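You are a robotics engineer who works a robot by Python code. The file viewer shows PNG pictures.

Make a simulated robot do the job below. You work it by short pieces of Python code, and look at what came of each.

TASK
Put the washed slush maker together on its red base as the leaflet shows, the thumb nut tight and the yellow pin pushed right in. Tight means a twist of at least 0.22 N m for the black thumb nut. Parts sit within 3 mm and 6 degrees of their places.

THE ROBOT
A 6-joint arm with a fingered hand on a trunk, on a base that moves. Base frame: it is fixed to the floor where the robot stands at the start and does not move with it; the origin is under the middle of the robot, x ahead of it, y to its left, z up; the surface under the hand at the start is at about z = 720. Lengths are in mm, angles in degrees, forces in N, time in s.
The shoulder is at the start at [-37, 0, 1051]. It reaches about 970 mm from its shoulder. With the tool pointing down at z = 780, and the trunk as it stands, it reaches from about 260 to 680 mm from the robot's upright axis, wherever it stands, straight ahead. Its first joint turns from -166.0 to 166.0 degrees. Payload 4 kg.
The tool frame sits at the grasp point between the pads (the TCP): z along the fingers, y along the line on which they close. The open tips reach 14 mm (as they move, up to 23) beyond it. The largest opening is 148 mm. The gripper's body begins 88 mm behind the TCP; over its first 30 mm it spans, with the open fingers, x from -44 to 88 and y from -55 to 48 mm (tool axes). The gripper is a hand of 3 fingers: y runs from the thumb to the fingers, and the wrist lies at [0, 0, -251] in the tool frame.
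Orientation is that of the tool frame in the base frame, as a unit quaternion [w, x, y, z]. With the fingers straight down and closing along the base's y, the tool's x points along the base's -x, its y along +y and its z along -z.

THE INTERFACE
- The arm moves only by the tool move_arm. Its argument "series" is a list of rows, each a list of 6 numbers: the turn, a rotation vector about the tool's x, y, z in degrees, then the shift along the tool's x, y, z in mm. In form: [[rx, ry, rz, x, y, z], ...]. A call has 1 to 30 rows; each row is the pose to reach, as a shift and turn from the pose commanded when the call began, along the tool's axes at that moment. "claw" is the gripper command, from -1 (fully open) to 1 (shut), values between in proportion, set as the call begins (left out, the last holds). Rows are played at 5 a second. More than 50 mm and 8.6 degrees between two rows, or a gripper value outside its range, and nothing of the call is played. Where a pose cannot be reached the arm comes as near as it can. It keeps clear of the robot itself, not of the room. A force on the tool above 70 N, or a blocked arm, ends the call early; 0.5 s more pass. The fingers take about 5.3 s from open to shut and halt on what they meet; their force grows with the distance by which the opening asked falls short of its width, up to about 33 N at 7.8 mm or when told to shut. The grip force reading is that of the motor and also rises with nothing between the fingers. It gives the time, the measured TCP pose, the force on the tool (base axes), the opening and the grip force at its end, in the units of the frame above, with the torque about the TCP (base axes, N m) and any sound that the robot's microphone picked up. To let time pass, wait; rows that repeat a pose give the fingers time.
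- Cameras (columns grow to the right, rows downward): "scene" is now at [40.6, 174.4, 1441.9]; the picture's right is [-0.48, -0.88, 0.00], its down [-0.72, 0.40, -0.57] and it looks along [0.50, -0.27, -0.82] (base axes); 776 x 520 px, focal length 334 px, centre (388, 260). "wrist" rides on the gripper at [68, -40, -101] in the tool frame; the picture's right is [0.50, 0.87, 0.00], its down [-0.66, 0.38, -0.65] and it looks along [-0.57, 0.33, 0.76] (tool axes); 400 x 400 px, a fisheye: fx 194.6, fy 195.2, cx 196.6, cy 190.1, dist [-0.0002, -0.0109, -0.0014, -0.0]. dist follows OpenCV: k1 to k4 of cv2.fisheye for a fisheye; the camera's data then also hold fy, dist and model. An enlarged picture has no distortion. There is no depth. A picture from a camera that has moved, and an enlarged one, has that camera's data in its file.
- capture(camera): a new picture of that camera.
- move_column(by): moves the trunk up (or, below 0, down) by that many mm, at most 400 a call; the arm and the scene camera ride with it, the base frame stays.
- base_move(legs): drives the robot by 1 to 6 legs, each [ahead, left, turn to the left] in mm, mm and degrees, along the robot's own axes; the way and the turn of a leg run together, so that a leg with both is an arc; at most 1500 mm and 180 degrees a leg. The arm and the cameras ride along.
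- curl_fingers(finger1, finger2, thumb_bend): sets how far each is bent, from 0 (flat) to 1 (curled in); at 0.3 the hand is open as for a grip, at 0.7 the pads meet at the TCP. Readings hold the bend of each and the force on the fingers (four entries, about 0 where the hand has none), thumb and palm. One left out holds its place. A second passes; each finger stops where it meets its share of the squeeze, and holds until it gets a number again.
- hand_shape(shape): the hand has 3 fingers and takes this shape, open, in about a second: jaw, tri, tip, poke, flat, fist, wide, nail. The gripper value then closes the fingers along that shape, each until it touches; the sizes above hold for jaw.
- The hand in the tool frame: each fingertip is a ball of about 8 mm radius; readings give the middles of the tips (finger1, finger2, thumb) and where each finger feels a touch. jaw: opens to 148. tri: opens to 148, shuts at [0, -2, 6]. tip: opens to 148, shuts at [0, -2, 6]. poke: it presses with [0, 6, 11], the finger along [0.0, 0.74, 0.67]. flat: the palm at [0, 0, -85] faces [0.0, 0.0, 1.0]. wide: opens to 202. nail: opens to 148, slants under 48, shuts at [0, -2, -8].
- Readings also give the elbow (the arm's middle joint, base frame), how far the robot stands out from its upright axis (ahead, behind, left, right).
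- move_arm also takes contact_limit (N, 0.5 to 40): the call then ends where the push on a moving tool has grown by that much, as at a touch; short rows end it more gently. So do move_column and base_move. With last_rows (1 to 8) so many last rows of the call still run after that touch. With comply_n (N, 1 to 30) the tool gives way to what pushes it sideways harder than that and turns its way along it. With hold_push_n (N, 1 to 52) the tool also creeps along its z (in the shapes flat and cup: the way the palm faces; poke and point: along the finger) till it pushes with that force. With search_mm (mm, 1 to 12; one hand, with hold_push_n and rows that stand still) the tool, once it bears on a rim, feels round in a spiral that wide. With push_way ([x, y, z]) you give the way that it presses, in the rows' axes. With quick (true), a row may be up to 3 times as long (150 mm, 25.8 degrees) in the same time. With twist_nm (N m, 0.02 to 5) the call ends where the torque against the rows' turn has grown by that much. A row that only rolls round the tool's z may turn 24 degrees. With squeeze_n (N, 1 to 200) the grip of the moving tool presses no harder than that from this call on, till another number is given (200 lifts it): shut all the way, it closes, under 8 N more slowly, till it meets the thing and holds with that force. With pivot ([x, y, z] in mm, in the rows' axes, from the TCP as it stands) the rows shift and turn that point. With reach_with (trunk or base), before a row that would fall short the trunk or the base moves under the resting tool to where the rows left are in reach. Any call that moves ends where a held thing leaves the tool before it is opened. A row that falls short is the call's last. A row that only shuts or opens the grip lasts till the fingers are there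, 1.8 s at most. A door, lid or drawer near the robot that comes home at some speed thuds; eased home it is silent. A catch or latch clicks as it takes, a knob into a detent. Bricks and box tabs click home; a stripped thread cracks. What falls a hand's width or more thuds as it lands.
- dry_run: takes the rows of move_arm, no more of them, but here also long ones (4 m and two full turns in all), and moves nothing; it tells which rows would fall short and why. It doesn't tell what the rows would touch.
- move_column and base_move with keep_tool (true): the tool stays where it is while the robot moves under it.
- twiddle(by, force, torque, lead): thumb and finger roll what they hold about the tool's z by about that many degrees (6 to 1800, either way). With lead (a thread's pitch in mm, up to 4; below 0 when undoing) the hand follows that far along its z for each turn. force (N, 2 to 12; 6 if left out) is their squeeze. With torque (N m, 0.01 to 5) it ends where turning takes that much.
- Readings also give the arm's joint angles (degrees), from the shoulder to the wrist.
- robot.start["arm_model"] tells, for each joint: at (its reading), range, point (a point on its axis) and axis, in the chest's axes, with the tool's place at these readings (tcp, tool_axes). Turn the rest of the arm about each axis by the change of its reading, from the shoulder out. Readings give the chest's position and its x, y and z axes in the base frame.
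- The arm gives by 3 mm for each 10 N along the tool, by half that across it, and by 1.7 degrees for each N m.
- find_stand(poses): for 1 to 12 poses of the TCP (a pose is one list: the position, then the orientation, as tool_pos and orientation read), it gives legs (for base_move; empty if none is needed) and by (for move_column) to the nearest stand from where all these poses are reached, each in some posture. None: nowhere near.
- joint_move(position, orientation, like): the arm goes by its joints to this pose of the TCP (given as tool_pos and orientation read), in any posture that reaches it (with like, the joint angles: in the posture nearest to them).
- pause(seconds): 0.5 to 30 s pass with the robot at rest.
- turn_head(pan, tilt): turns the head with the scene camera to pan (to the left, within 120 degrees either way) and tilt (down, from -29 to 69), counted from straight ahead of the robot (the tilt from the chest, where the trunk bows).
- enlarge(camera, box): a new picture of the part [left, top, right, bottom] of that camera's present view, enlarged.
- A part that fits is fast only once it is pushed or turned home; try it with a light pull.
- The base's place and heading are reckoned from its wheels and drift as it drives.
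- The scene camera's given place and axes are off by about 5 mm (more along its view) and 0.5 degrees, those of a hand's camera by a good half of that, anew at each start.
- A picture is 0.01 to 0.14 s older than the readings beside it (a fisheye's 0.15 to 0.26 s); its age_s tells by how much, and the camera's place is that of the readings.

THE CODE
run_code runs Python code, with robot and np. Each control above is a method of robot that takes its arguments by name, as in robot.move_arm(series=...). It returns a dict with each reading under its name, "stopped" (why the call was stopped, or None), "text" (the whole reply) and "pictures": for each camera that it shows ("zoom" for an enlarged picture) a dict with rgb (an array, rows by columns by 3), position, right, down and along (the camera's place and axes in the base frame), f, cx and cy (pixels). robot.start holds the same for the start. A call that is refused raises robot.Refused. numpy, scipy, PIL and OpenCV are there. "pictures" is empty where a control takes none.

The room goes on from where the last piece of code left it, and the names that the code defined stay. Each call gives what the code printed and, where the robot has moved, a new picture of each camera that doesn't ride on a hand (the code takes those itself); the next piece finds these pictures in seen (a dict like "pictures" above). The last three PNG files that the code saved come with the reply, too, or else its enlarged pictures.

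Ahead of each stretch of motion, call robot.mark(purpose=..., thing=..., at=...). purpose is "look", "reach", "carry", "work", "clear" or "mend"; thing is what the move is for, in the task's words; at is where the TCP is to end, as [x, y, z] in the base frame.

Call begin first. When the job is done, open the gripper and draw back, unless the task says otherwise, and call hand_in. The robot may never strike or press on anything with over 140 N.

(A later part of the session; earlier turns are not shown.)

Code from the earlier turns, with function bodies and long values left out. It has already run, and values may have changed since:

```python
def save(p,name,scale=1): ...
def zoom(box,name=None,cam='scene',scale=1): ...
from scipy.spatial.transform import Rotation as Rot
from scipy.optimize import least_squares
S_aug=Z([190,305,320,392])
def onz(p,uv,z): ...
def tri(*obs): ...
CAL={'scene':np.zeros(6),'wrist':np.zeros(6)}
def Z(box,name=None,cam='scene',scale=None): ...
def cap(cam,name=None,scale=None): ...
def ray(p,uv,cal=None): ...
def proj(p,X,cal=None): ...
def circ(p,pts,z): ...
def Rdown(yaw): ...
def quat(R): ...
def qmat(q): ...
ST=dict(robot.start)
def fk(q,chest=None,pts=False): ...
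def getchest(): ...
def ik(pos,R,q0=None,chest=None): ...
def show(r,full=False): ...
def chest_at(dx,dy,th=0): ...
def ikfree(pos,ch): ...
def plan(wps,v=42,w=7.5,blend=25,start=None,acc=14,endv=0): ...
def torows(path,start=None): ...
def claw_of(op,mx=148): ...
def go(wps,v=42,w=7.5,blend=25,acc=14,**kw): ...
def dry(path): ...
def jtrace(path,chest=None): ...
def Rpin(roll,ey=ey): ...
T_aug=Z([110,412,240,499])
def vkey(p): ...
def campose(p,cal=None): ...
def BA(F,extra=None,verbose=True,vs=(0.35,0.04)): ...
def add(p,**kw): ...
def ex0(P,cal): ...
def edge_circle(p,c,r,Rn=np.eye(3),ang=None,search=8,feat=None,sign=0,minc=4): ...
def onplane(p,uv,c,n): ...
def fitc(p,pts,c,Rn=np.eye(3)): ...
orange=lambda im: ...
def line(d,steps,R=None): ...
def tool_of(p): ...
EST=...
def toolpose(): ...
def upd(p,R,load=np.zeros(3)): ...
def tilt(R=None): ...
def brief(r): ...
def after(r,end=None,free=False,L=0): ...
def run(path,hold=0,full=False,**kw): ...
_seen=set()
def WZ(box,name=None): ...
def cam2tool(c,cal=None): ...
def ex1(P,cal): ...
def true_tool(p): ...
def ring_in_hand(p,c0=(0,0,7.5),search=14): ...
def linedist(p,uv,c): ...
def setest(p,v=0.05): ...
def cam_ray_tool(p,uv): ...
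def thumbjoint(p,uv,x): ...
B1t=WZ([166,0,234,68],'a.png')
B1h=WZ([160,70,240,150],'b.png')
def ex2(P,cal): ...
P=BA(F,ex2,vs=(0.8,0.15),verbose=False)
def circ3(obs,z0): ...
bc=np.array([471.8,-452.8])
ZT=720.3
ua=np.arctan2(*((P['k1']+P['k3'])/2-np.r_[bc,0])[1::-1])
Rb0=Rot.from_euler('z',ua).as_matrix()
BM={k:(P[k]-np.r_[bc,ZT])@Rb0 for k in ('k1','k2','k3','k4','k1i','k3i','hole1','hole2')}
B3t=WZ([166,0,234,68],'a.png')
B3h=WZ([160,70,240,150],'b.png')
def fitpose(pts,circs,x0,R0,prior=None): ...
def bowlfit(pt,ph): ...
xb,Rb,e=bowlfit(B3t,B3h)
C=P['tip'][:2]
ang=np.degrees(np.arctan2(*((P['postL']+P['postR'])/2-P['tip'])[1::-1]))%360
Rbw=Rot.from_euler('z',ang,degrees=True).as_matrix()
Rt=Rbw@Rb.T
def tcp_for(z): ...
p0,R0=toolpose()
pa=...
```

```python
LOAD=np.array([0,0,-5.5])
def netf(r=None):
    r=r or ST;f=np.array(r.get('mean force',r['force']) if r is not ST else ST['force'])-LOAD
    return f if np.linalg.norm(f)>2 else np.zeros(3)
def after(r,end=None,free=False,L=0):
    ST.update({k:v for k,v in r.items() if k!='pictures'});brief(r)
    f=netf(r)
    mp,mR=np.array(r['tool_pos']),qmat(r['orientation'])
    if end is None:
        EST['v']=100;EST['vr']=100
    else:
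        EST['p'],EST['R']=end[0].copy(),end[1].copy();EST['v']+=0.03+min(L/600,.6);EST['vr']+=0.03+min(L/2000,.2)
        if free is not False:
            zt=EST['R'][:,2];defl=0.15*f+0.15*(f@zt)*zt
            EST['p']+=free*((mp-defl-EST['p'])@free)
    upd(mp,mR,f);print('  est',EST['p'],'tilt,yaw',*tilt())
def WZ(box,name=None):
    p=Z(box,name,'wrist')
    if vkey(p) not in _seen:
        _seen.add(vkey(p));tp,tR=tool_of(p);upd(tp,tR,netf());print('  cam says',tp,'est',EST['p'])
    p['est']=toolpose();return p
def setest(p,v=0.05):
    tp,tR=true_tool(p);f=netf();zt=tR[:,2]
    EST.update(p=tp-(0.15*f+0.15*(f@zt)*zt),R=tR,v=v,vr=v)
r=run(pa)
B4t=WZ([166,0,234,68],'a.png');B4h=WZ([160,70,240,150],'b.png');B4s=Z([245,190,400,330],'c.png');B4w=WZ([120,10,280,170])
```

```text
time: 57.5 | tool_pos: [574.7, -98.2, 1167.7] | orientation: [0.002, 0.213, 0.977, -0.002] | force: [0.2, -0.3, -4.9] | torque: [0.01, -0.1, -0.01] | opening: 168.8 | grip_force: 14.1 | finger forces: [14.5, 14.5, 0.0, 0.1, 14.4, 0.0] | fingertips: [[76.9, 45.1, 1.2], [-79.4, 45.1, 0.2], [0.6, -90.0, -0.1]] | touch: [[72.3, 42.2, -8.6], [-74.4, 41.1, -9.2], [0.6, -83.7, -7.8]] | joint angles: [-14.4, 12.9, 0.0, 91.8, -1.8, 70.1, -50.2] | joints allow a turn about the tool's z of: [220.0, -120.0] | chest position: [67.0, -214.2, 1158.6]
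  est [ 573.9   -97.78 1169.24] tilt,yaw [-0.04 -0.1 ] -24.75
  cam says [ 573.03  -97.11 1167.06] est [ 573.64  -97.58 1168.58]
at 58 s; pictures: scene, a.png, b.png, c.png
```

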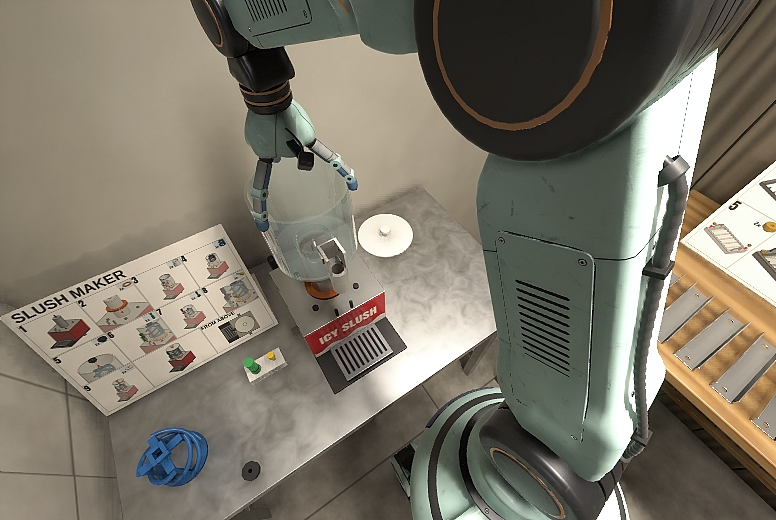

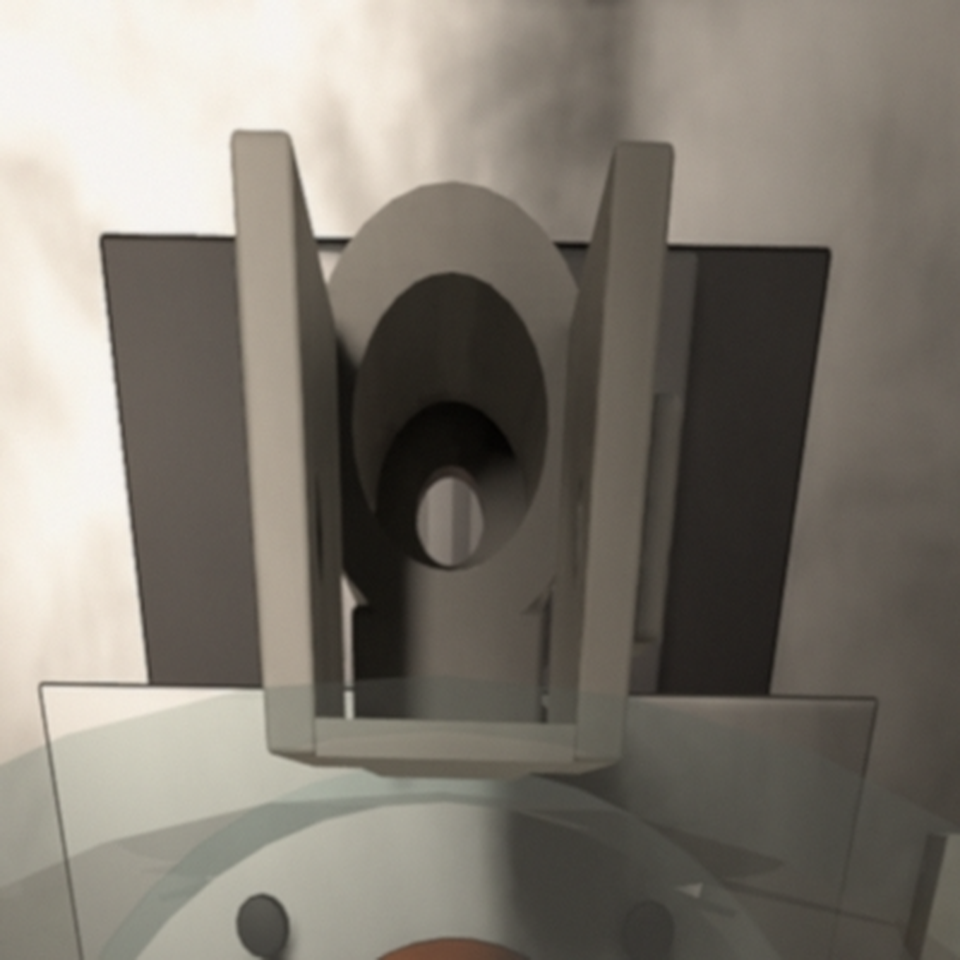

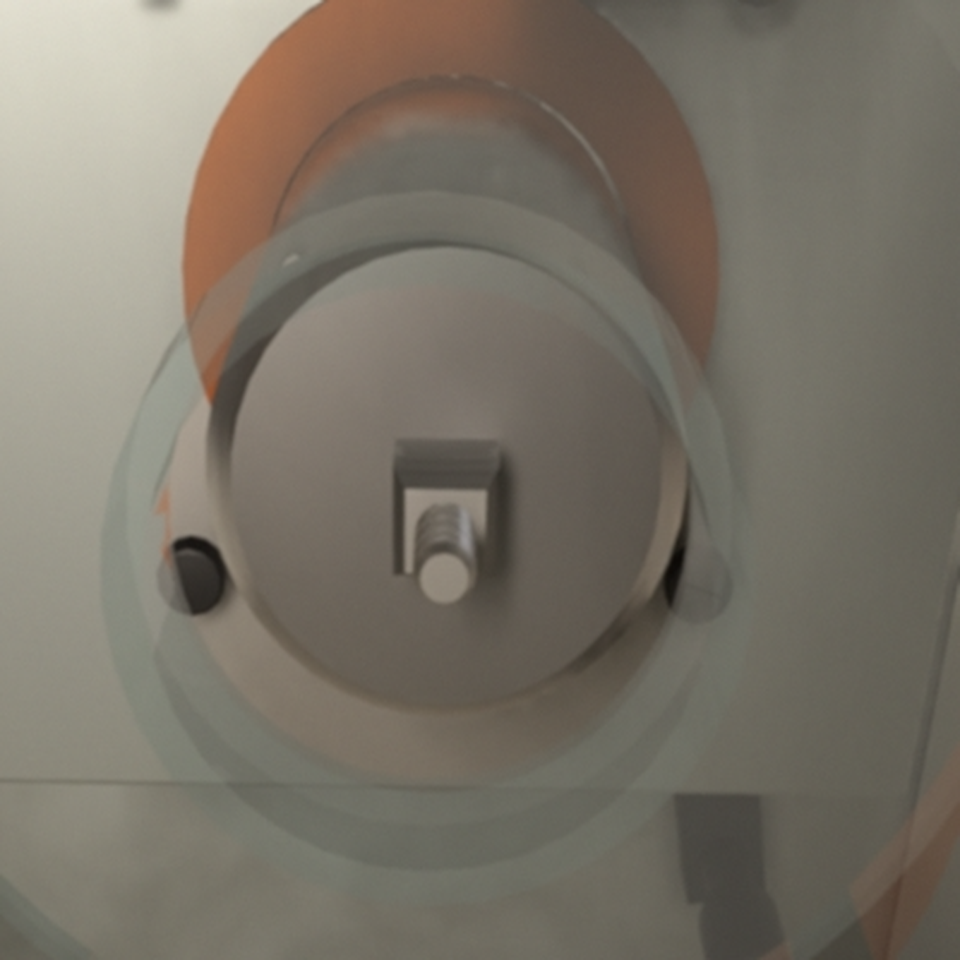

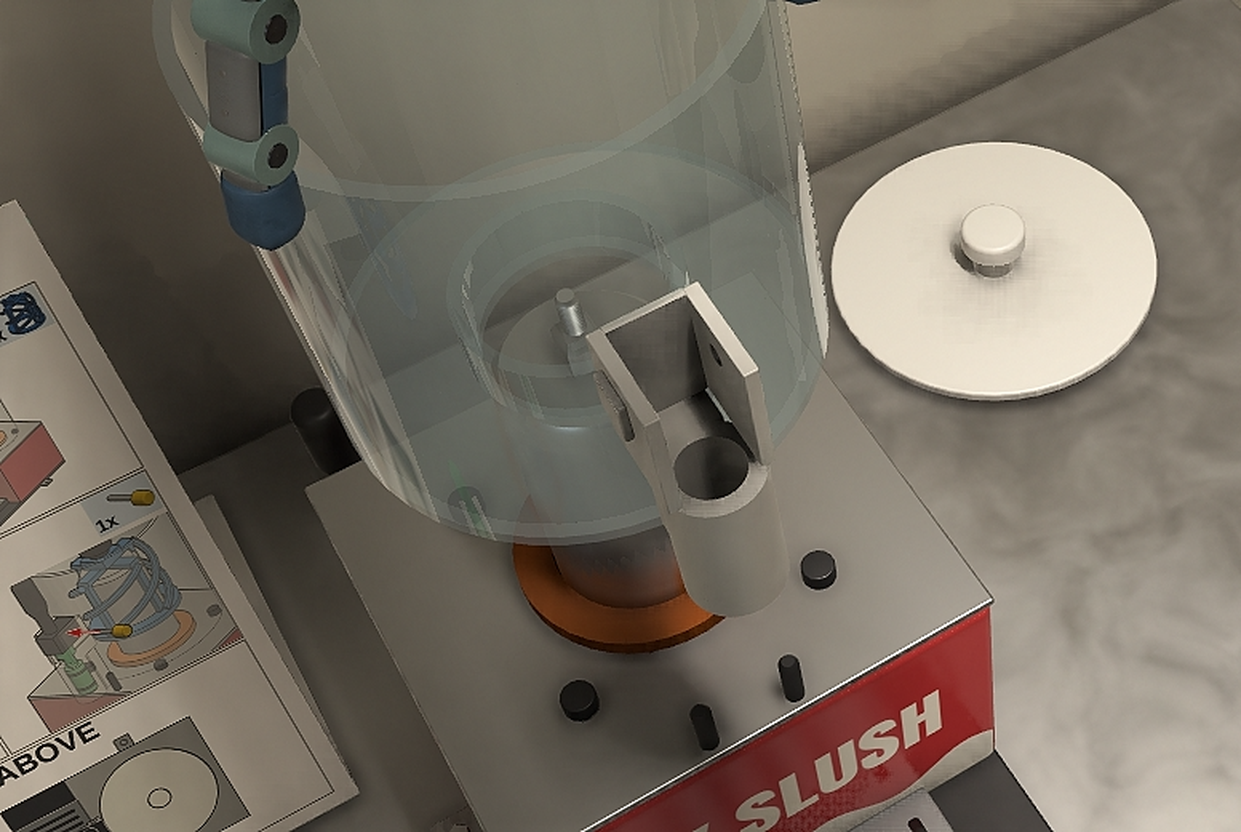

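```python
def locate(*groups,sig=(1.0,0.2),PP=None):
    PP=PP or P
    obs=[(p,uv,PP[k]) for p,d in groups for k,uv in d.items()];vk=vkey(groups[0][0])
    assert all(vkey(p)==vk for p,_ in groups),[vkey(p) for p,_ in groups]
    def f(v):
        CAL['views'][vk]=v;r=[]
        for p,uv,X in obs:
            dist=np.linalg.norm(X-p['position']);r+=list((proj(p,X)-uv)/np.hypot(1.5,0.15*p['f']*p['s']/dist))
        return np.r_[r,v/np.repeat(sig,3)]
    s=least_squares(f,np.zeros(6),loss='soft_l1',f_scale=2);f(s.x)
    print('view corr',s.x,'sd',np.sqrt(np.diag(np.linalg.inv(s.jac.T@s.jac))),'px',np.array([np.linalg.norm(proj(p,X)-uv) for p,uv,X in obs]).round(1))
g=[(B4t,dict(cFR=(40,683),cFL=(877,699),padFR=(262,923),padFL=(650,929),tray=(831,249))),(B4h,dict(tip=(444,578),sqFR=(397,439),sqFL=(499,441),padBR=(190,581),padBL=(699,589)))]
locate(*g)
for p,d in g: add(p,**d)
locate((B4s,dict(tip=(565,296),padFL=(578,695),padFR=(818,565),postL=(701,711),postR=(789,662),cFR=(993,599),cBL=(305,489))))
tp,tR=true_tool(B4t);print('tool',tp,tilt(tR))
x,R,e=fitpose([(B4t,(231,129),BM['k1']),(B4t,(674,143),BM['k3']),(B4t,(290,131),BM['k1i']),(B4t,(615,141),BM['k3i']),(B4t,(267,753),BM['k2']),(B4t,(622,764),BM['k4']),(B4s,(758,369),BM['k1']),(B4s,(646,428),BM['k3']),(B4s,(697,282),BM['k2']),(B4s,(586,336),BM['k4']),(B4s,(710,467),BM['bore'])],
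      [(B4h,[(430,870),(440,283),(200,755),(660,760)],[0,0,29],34.65),(B4h,[(101,570),(430,904)],[0,0,29],39.7),(B4h,[(169,490),(691,495),(430,779)],[0,0,0],34.8),(B4t,[(452,272),(353,420),(549,425),(450,571)],BM['bore'],11.05)],tp+tR@xb,tR@Rb)
print(x,e,'bowl tilt',np.degrees(R[:2,2]),'yaw',np.degrees(np.arctan2(R[1,0],R[0,0]))%360,'offset',x[:2]-C)
xb,Rb=(x-tp)@tR,tR.T@R;print(xb)
```

```text
view corr [-0.3   0.58 -0.47 -0.08 -0.12 -0.15] sd [0.4  0.3  0.56 0.07 0.07 0.06] px [0.6 1.8 2.6 3.3 2.1 1.1 0.9 1.6 1.6 1.3]
view corr [-0.13 -0.1   0.05 -0.01 -0.03 -0.01] sd [0.89 0.91 0.89 0.07 0.07 0.11] px [0.4 1.1 0.5 1.  1.2 0.4 0.5]
tool [ 573.36  -97.65 1167.92] (array([ 0.22, -0.25]), -24.71)
[ 574.76 -100.49 1007.07] 0.24 bowl tilt [-0.77  0.35] yaw 184.45409119919918 offset [ 1.81 -2.05]
[ -1.6   -1.62 160.86]
at 58 s; pictures: none, as the robot has not moved
```

```python
setest(B4t)
Rt=Rbw@Rb.T
p0,R0=toolpose()
r=run(line(tcp_for(997)-p0,[3,4,3],Rt))
B5t=WZ([166,0,234,68],'a.png');B5h=WZ([160,70,240,150],'b.png');B5s=Z([245,190,400,330],'c.png')
```

```text
time: 58.7 | tool_pos: [572.7, -96.6, 1159.1] | orientation: [-0.007, 0.214, 0.977, -0.002] | force: [0.7, -0.9, -5.5] | torque: [0.04, -0.07, 0.02] | opening: 168.8 | grip_force: 14.0 | finger forces: [14.3, 14.5, 0.1, 0.0, 14.3, 0.0] | fingertips: [[76.9, 45.1, 1.2], [-79.4, 45.1, 0.2], [0.6, -90.0, -0.1]] | touch: [[71.3, 42.4, -7.7], [-74.1, 40.7, -9.6], [0.0, -84.2, -7.7]] | joint angles: [-14.3, 13.9, 0.0, 91.8, -1.2, 70.0, -50.5] | joints allow a turn about the tool's z of: [220.0, -120.0] | chest position: [66.9, -214.2, 1158.6]
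  est [ 573.61  -96.57 1157.97] tilt,yaw [-0.57  0.09] -24.54
  cam says [ 573.01  -96.11 1159.68] est [ 573.56  -96.54 1158.11]
at 59 s; pictures: scene, a.png, b.png, c.png
```

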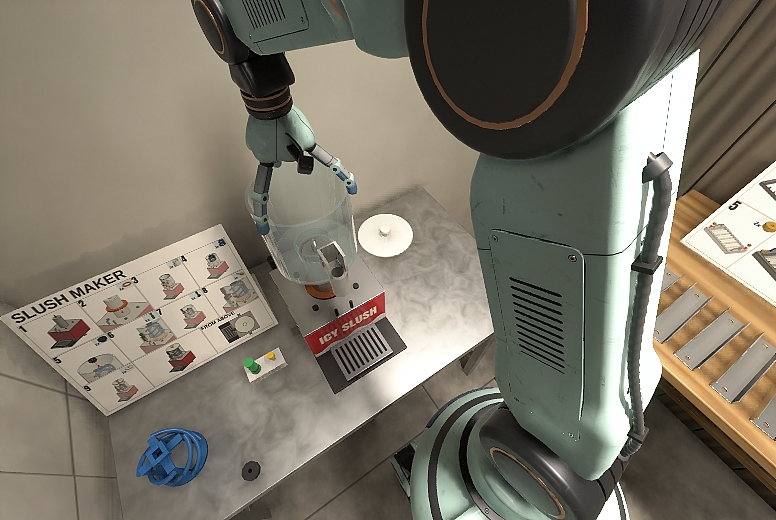

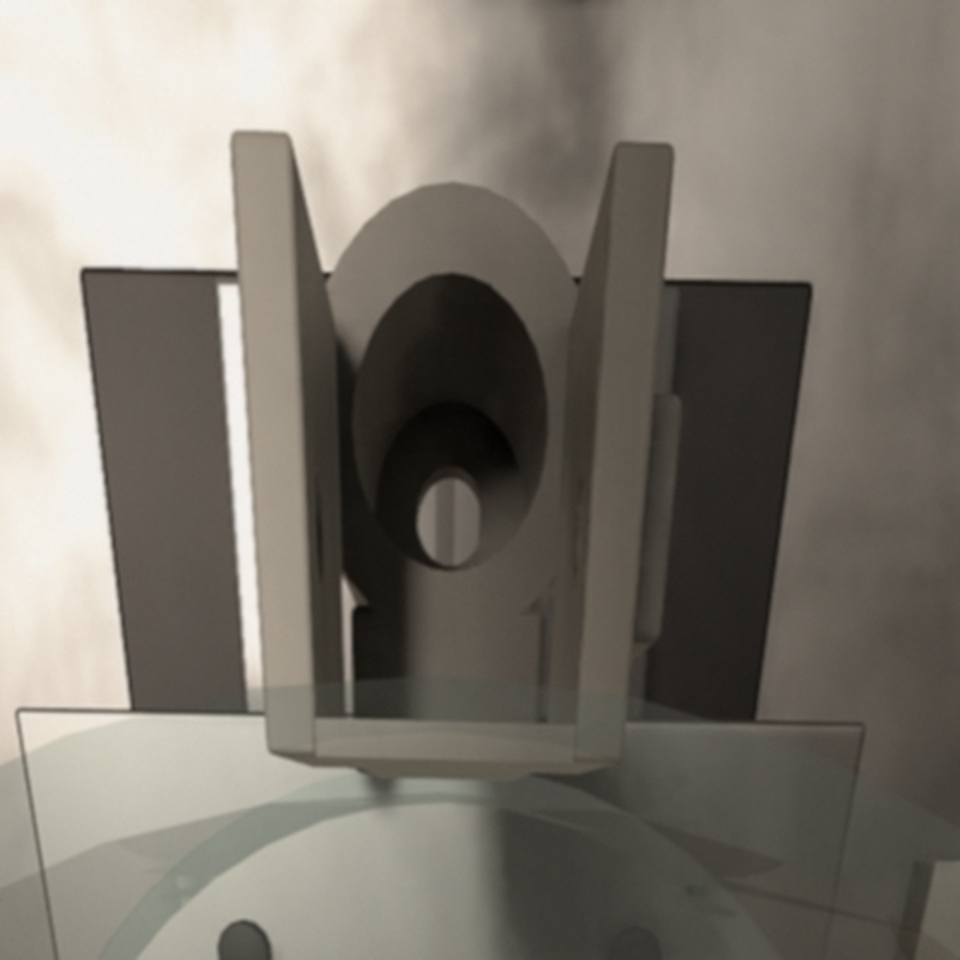

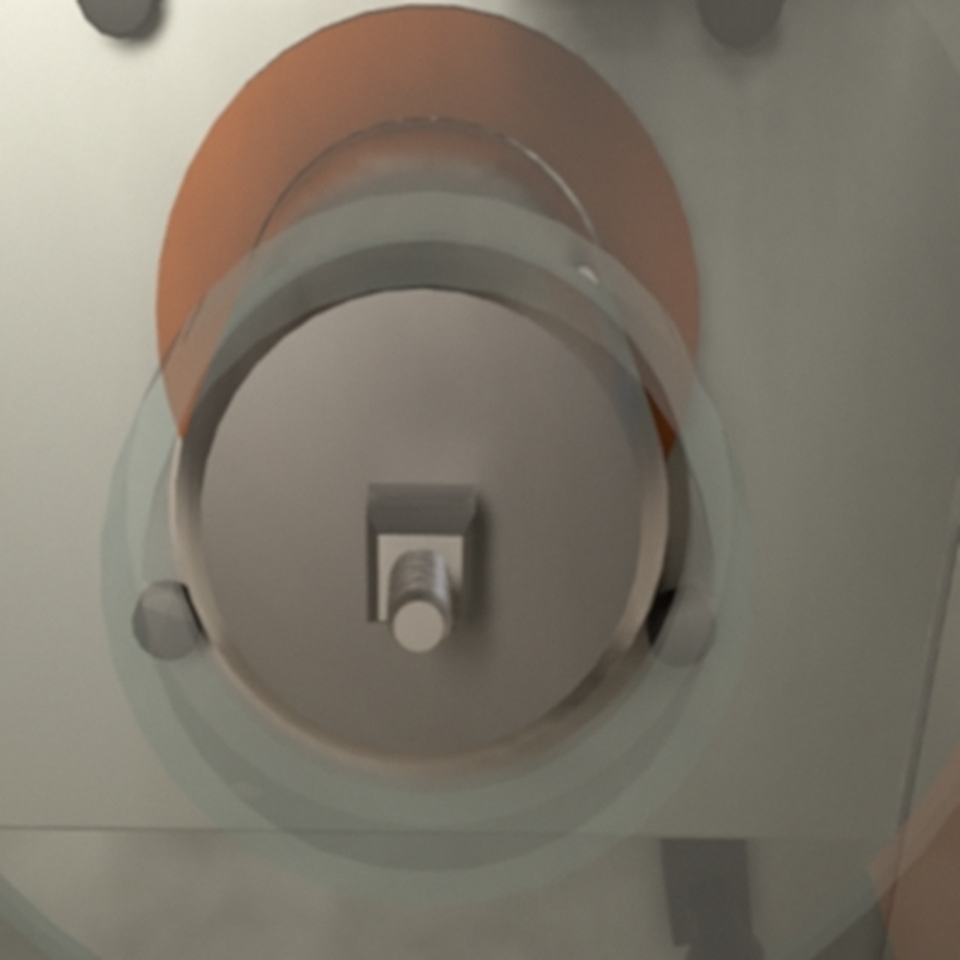

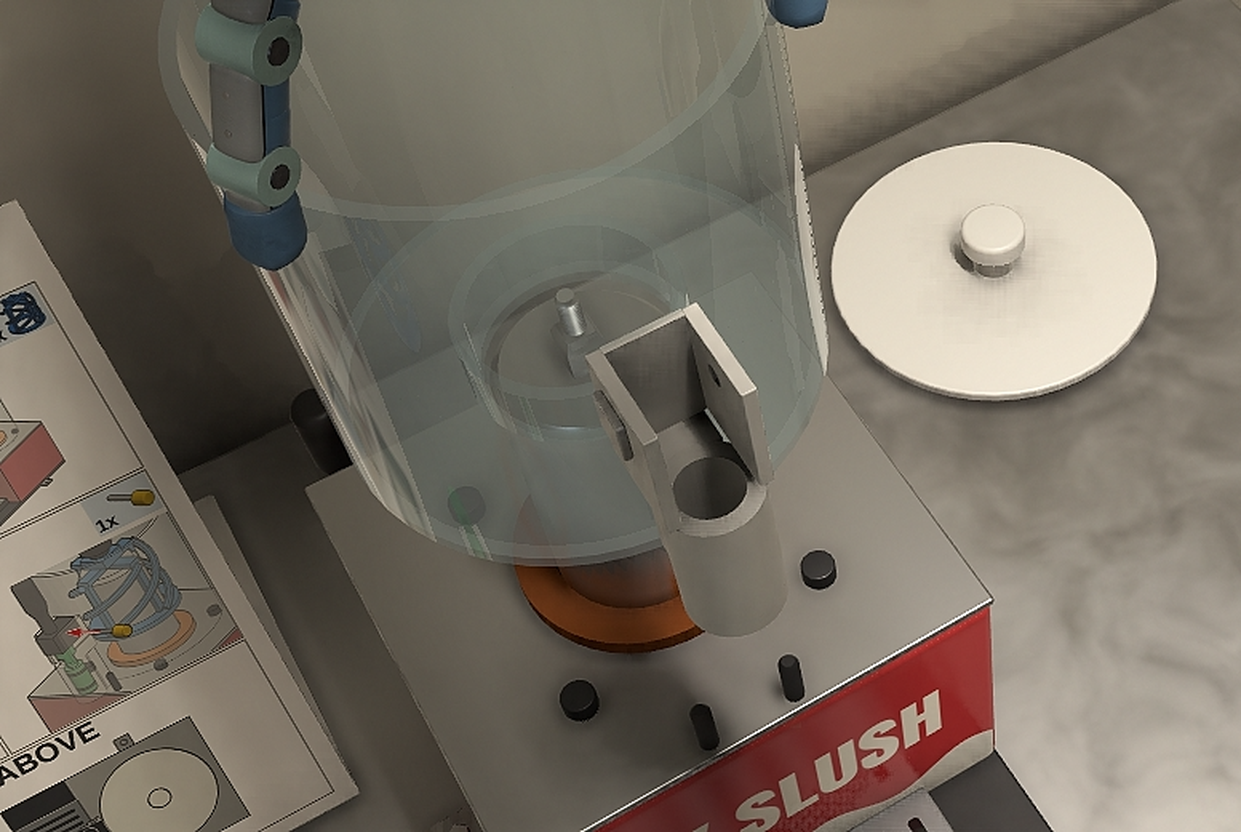

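```python
g=[(B5t,dict(cFR=(16,709),cFL=(865,724),padFR=(244,950),tray=(812,284))),(B5h,dict(tip=(419,626),sqFR=(370,483),sqFL=(476,485),padBR=(165,627),padBL=(683,634)))]
locate(*g);setest(B5t);p0,R0=toolpose();print(p0+R0@xb,np.degrees((R0@Rb)[:2,2]),tilt(R0),tilt(Rt))
d=C-(p0+R0@xb)[:2];print(d)
if np.linalg.norm(d)<2.5:
    p1=p0+[*d,-2]
    dz=np.cumsum([0,2,2,2,3,4]+[5]*20+[4,3,3])
    r=run([(p1-[0,0,k],R0) for k in dz],contact_limit=7)
    print('bottom at',toolpose()[0]+toolpose()[1]@xb)
B6t=WZ([166,0,234,68],'a.png');B6s=Z([270,240,410,340],'b.png')
```

```text
view corr [ 0.51 -1.24  2.   -0.04  0.01 -0.09] sd [0.39 0.28 0.62 0.07 0.07 0.06] px [1.  3.1 2.4 1.1 1.1 1.3 1.5 0.6 1.5]
[571.73 -97.54 996.55] [0.31 0.04] (array([-0.86,  0.06]), -24.75) (array([-0.55,  0.1 ]), -24.52)
[ 1.22 -0.9 ]
time: 65.2 | tool_pos: [574.1, -97.3, 1040.4] | orientation: [-0.007, 0.214, 0.977, -0.001] | force: [-1.1, 1.4, -3.1] | torque: [0.01, -0.2, -0.02] | opening: 168.3 | grip_force: 14.5 | finger forces: [15.1, 14.2, 0.0, 0.0, 13.1, 0.0] | fingertips: [[77.9, 45.5, 0.2], [-79.2, 45.3, -0.1], [0.0, -91.2, 0.3]] | touch: [[71.7, 42.2, -9.2], [-72.9, 41.0, -10.3], [0.3, -84.8, -8.1]] | joint angles: [-13.7, 21.1, 0.0, 101.8, -1.4, 52.6, -50.6] | joints allow a turn about the tool's z of: [220.0, -120.0] | chest position: [66.6, -214.0, 1158.6] | stopped in row 29: the force on the tool changed by as much as was asked; the commanded pose now lies on the row's line, as far along as the tool got
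  est [ 574.25  -97.49 1040.85] tilt,yaw [-0.81  0.06] -24.71
bottom at [572.75 -99.47 879.99]
  cam says [ 574.89  -97.05 1039.85] est [ 574.65  -97.37 1040.  ]
at 65 s; pictures: scene, a.png, b.png
```

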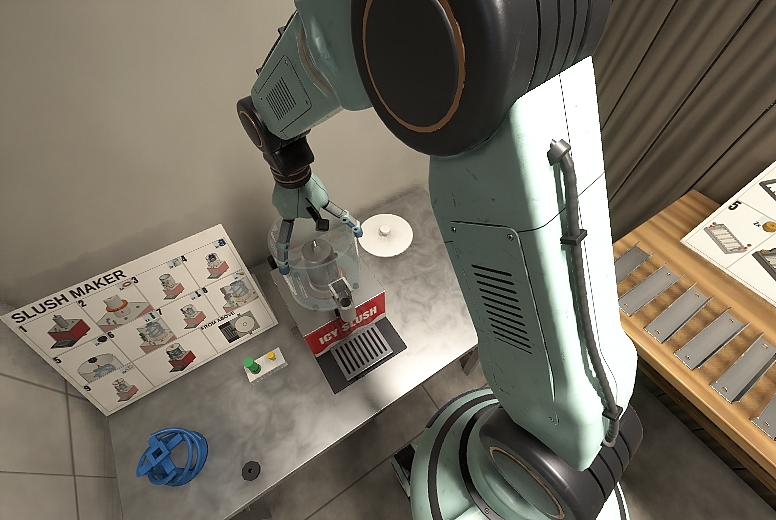

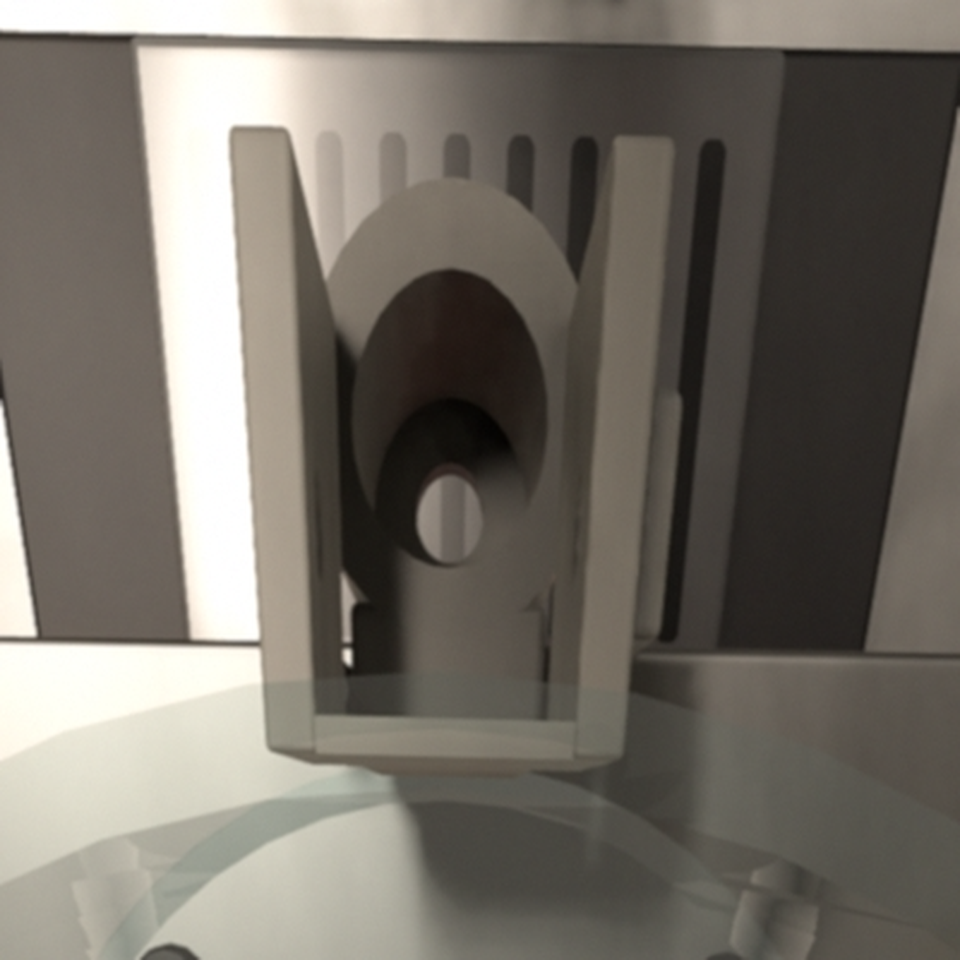

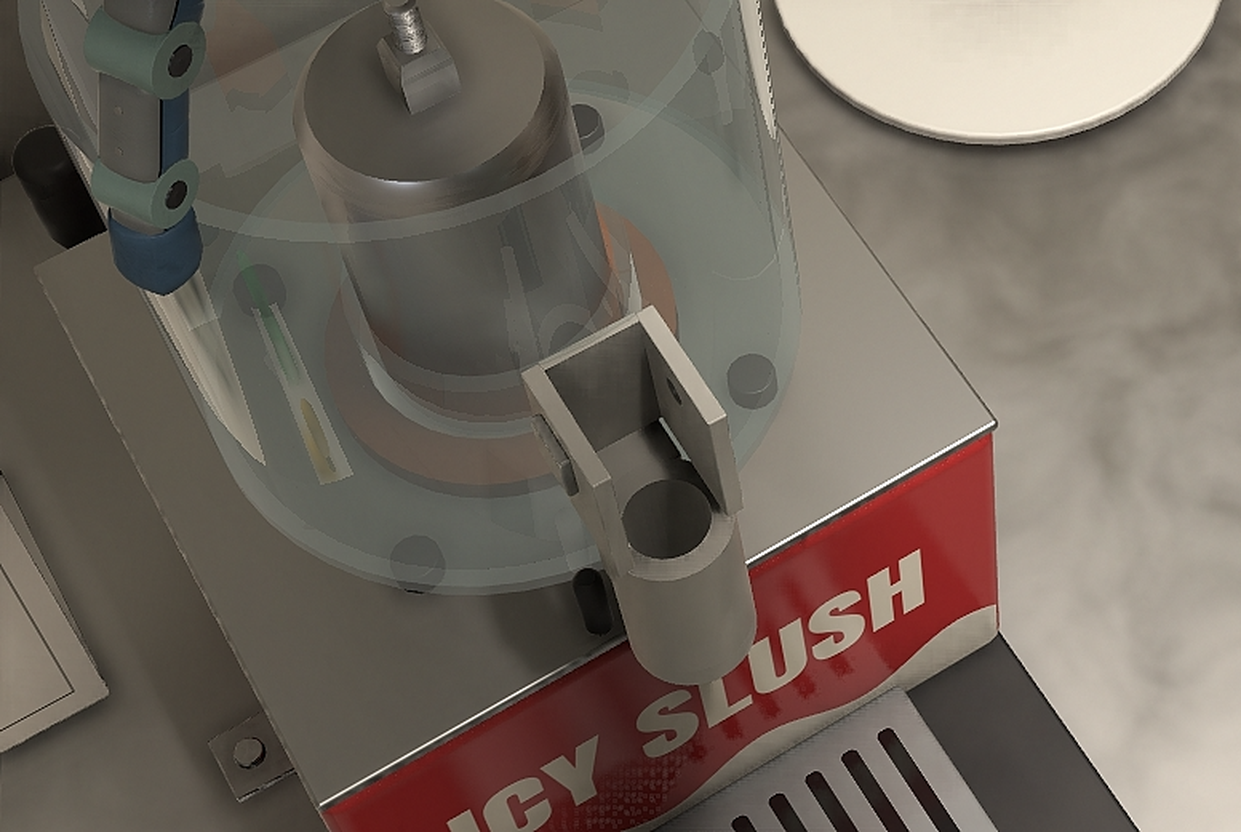

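```python
robot.mark(purpose='work',thing='clear bowl',at=[574.5,-97.3,1038])
r=run([toolpose()]*6,hold_push_n=18)
B7s=Z([270,240,410,340],'b.png')
```

```text
time: 66.9 | tool_pos: [573.5, -96.6, 1037.7] | orientation: [-0.002, 0.214, 0.977, 0.0] | force: [-3.4, 1.5, 13.9] | mean force: [-3.55, 2.02, 10.02] | torque: [0.04, -0.21, 0.03] | opening: 170.0 | grip_force: 14.1 | finger forces: [14.9, 12.9, 0.1, 0.0, 12.2, 0.0] | fingertips: [[78.3, 44.3, 0.9], [-79.2, 44.5, 0.0], [0.0, -91.2, 0.3]] | touch: [[72.3, 41.3, -9.9], [-73.8, 41.3, -9.9], [0.6, -84.8, -9.5]] | joint angles: [-13.8, 21.2, 0.0, 102.2, -1.5, 51.8, -50.4] | joints allow a turn about the tool's z of: [220.0, -120.0] | chest position: [64.5, -213.4, 1159.1]
  est [ 574.37  -97.2  1033.05] tilt,yaw [-0.55  0.11] -24.76
at 67 s; pictures: scene, b.png
```

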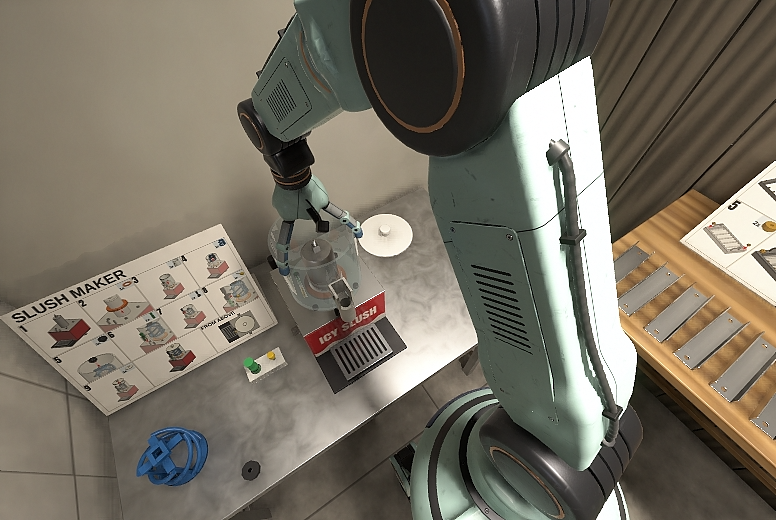

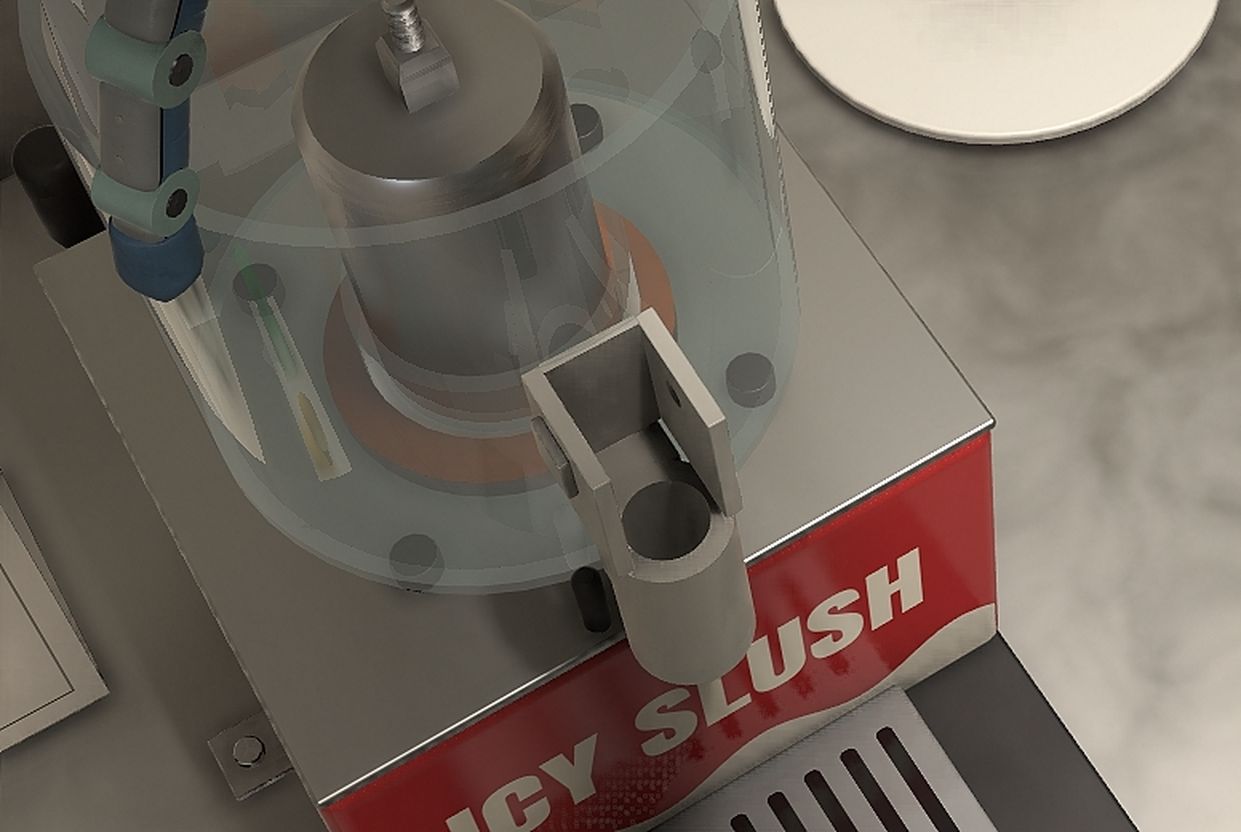

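```python
robot.mark(purpose='clear',thing='clear bowl',at=[574,-97,1075])
r=run(line([0,0,4],[2,2]))
LOAD=np.zeros(3)
r=run([toolpose()]*2,claw=claw_of(192,202))
B8s=Z([270,240,410,340],'b.png');B8t=WZ([150,0,250,100],'a.png');B8h=WZ([110,40,290,220],'c.png')
augc=(P['a2']+P['a3'])/2;print(augc)
for nm,uv in dict(c1=(489,268),c2=(344,399),c3=(416,521),c4=(562,386)).items(): print(nm,onz(T_aug,uv,817.5))
print('ring out',circ(T_aug,[(938,350),(620,710),(800,632),(895,230),(900,500)],720.3),'in',circ(S_aug,[(437,490),(620,313),(462,400),(545,330)],720.3))
```

```text
time: 67.8 | tool_pos: [574.8, -97.7, 1039.4] | orientation: [-0.006, 0.214, 0.977, -0.002] | force: [-4.4, 3.0, 2.4] | torque: [-0.03, -0.23, -0.03] | opening: 169.2 | grip_force: 14.4 | finger forces: [16.2, 13.6, 0.0, 0.0, 12.9, 0.1] | fingertips: [[78.3, 44.3, 0.9], [-79.2, 44.5, 0.0], [0.0, -91.2, 0.3]] | touch: [[72.1, 40.9, -9.3], [-73.1, 40.5, -10.3], [-0.3, -84.7, -8.9]] | joint angles: [-13.8, 21.3, 0.0, 101.8, -1.5, 52.4, -50.4] | joints allow a turn about the tool's z of: [220.0, -120.0] | chest position: [64.9, -213.0, 1158.7]
  est [ 574.67  -97.46 1037.04] tilt,yaw [-0.6   0.06] -24.75
time: 69.8 | tool_pos: [573.8, -97.4, 1040.6] | orientation: [-0.006, 0.214, 0.977, -0.002] | force: [0.2, 0.7, -0.1] | mean force: [-0.56, 0.41, -1.05] | torque: [0.0, -0.01, -0.03] | opening: 192.0 | grip_force: 0.0 | finger forces: [0.0, 0.0, 0.0, 0.0, 0.1, 0.0] | fingertips: [[88.8, 50.7, -7.9], [-90.5, 51.9, -8.5], [-0.3, -104.4, -11.0]] | joint angles: [-13.9, 21.2, 0.0, 101.8, -1.6, 52.4, -50.3] | joints allow a turn about the tool's z of: [220.0, -120.0] | chest position: [66.2, -213.8, 1158.7]
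  est [ 574.46  -97.45 1037.88] tilt,yaw [-0.63  0.03] -24.74
  cam says [ 574.26  -97.26 1040.01] est [ 574.42  -97.41 1038.28]
[410.49 332.2  803.67]
c1 [423.22 319.64 817.5 ]
c2 [412.31 348.48 817.5 ]
c3 [383.04 338.19 817.5 ]
c4 [393.8  309.42 817.5 ]
ring out (array([403.38, 329.57,  51.87]), np.float64(0.23296462323761347)) in (array([405.92, 329.85,  32.96]), np.float64(0.2136050210919862))
at 70 s; pictures: scene, b.png, a.png, c.png
```

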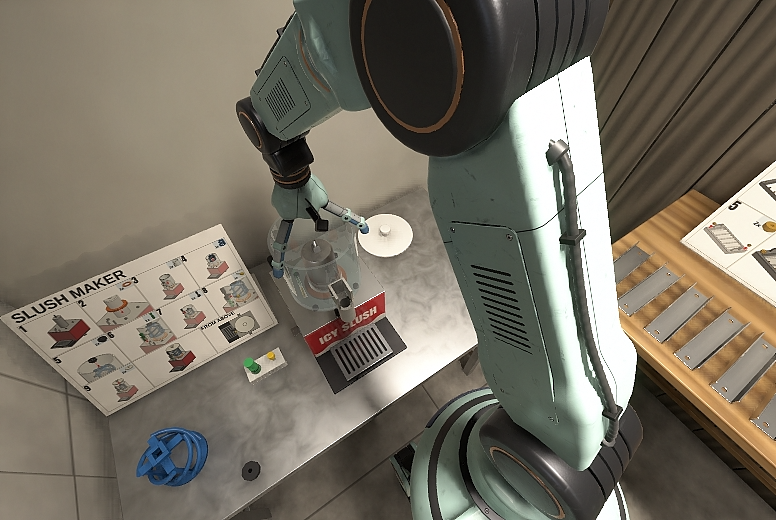

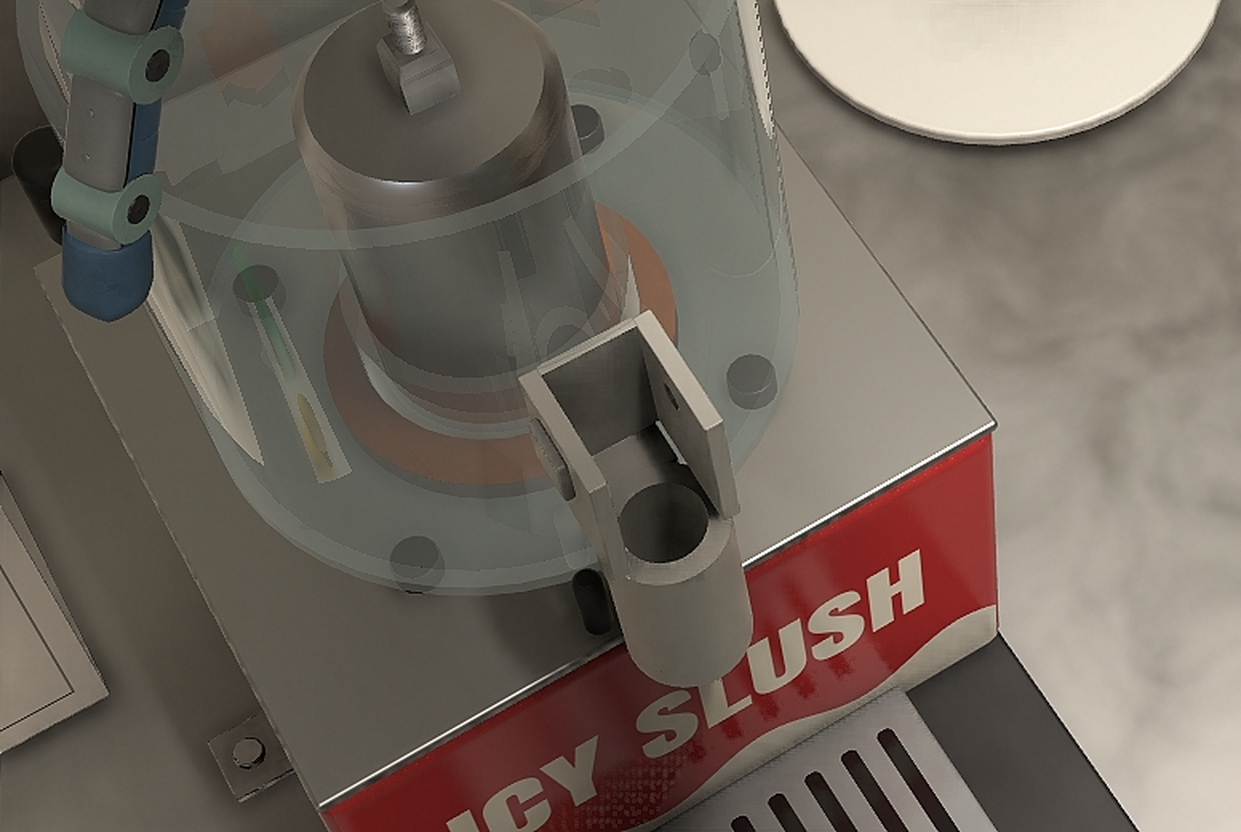

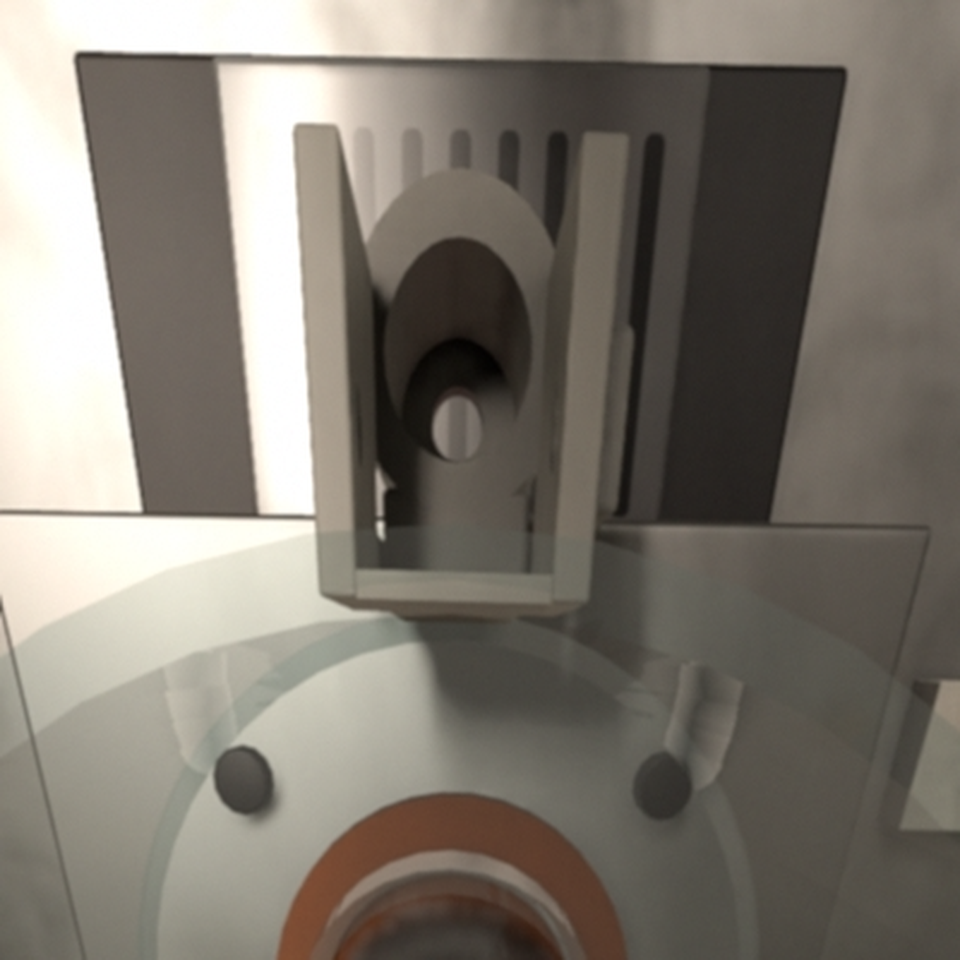

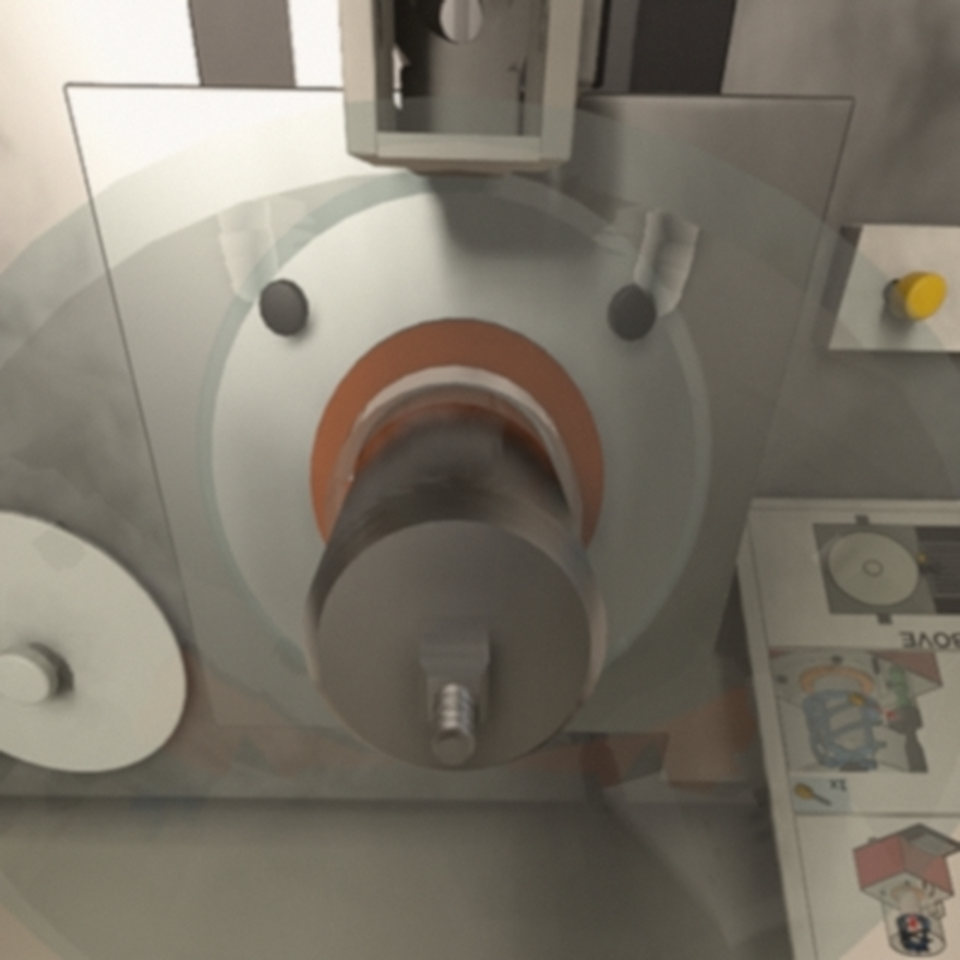

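```python
g=[(B8t,dict(cFL=(929,527),padFR=(242,779),padFL=(664,786),tray=(847,69))),(B8h,dict(tip=(453,745),cFR=(65,85),pin=(926,294),blk2=(828,350),blk3=(861,225)))]
locate(*g)
for p,d in g: add(p,**d)
locate((B8s,dict(padFL=(414,557),padFR=(750,374),postL=(586,578),cFR=(997,423),cBL=(34,268),cFL=(319,805),padBL=(256,285),sqFL=(412,114),sqFR=(459,91))))
xB,RB,e=fitpose([(B8t,(293,123),BM['k1']),(B8t,(629,134),BM['k3']),(B8t,(338,125),BM['k1i']),(B8t,(584,132),BM['k3i']),(B8t,(319,595),BM['k2']),(B8t,(590,604),BM['k4']),(B8s,(722,421),BM['k1']),(B8s,(589,494),BM['k3']),(B8s,(650,311),BM['k2']),(B8s,(518,379),BM['k4']),(B8s,(662,522),BM['bore'])],
      [(B8t,[(460,237),(385,350),(533,352),(458,463)],BM['bore'],11.05)],np.r_[C,877.4],Rbw,prior=[1,1,1,.2,.2,2])
print(xB,xB[:2]-C,e,np.degrees(RB[:2,2]),np.degrees(np.arctan2(RB[1,0],RB[0,0]))%360,P['padFL'])
setest(B8t)
augc=np.array([403.1,328.9]);p0,R0=toolpose()
pa=plan([([*p0[:2],1090],Rdown(-25)),([520,40,1090],None),([*augc,900],None),([*augc,845],None)],v=42,blend=14)
dry(pa)
robot.mark(purpose='reach',thing='blue auger',at=[*augc,820.5])
r=run(pa,claw=claw_of(56,202))
A1=WZ([130,100,265,235],'a.png');A1f=cap('wrist','b.png')
```

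```text
view corr [ 0.12  0.64  1.35 -0.05 -0.09 -0.12] sd [0.38 0.32 0.53 0.09 0.08 0.07] px [2.1 0.8 1.6 1.7 0.9 1.3 3.1 3.8 3.4]
view corr [ 0.03 -0.09 -0.22 -0.01 -0.04 -0.05] sd [0.85 0.88 0.81 0.07 0.06 0.08] px [1.2 1.2 0.5 1.4 0.7 0.7 0.7 1.4 2.1]
[574.3  -99.07 878.17] [ 1.36 -0.63] 0.18 [-0.17  0.1 ] 184.25346374649814 [516.76 -50.68 877.13]
17 rows: every row is in reach
fingertips at the last pose, as now bent (base frame): [[341.0, 412.0, 851.0], [504.0, 337.0, 850.0], [356.0, 234.0, 853.0]]
time: 73.6 | tool_pos: [399.9, 328.5, 842.9] | orientation: [-0.004, 0.216, 0.976, 0.002] | force: [0.4, 0.5, 0.9] | torque: [0.01, 0.0, 0.0] | opening: 56.2 | grip_force: 0.1 | finger forces: [0.0, 0.1, 0.0, 0.0, 0.0, 0.0] | fingertips: [[31.0, 18.2, 6.2], [-30.8, 18.5, 6.3], [0.6, -36.4, 5.4]] | joint angles: [-59.9, 58.1, 0.0, 73.2, -5.9, 46.1, -1.1] | joints allow a turn about the tool's z of: [170.0, -170.0] | chest position: [66.2, -213.7, 1158.7]
  est [401.8  328.74 844.15] tilt,yaw [-0.09  0.07] -24.99
  cam says [400.3  327.36 843.41] est [401.37 328.34 843.94]
at 74 s; pictures: scene, a.png, b.png
```

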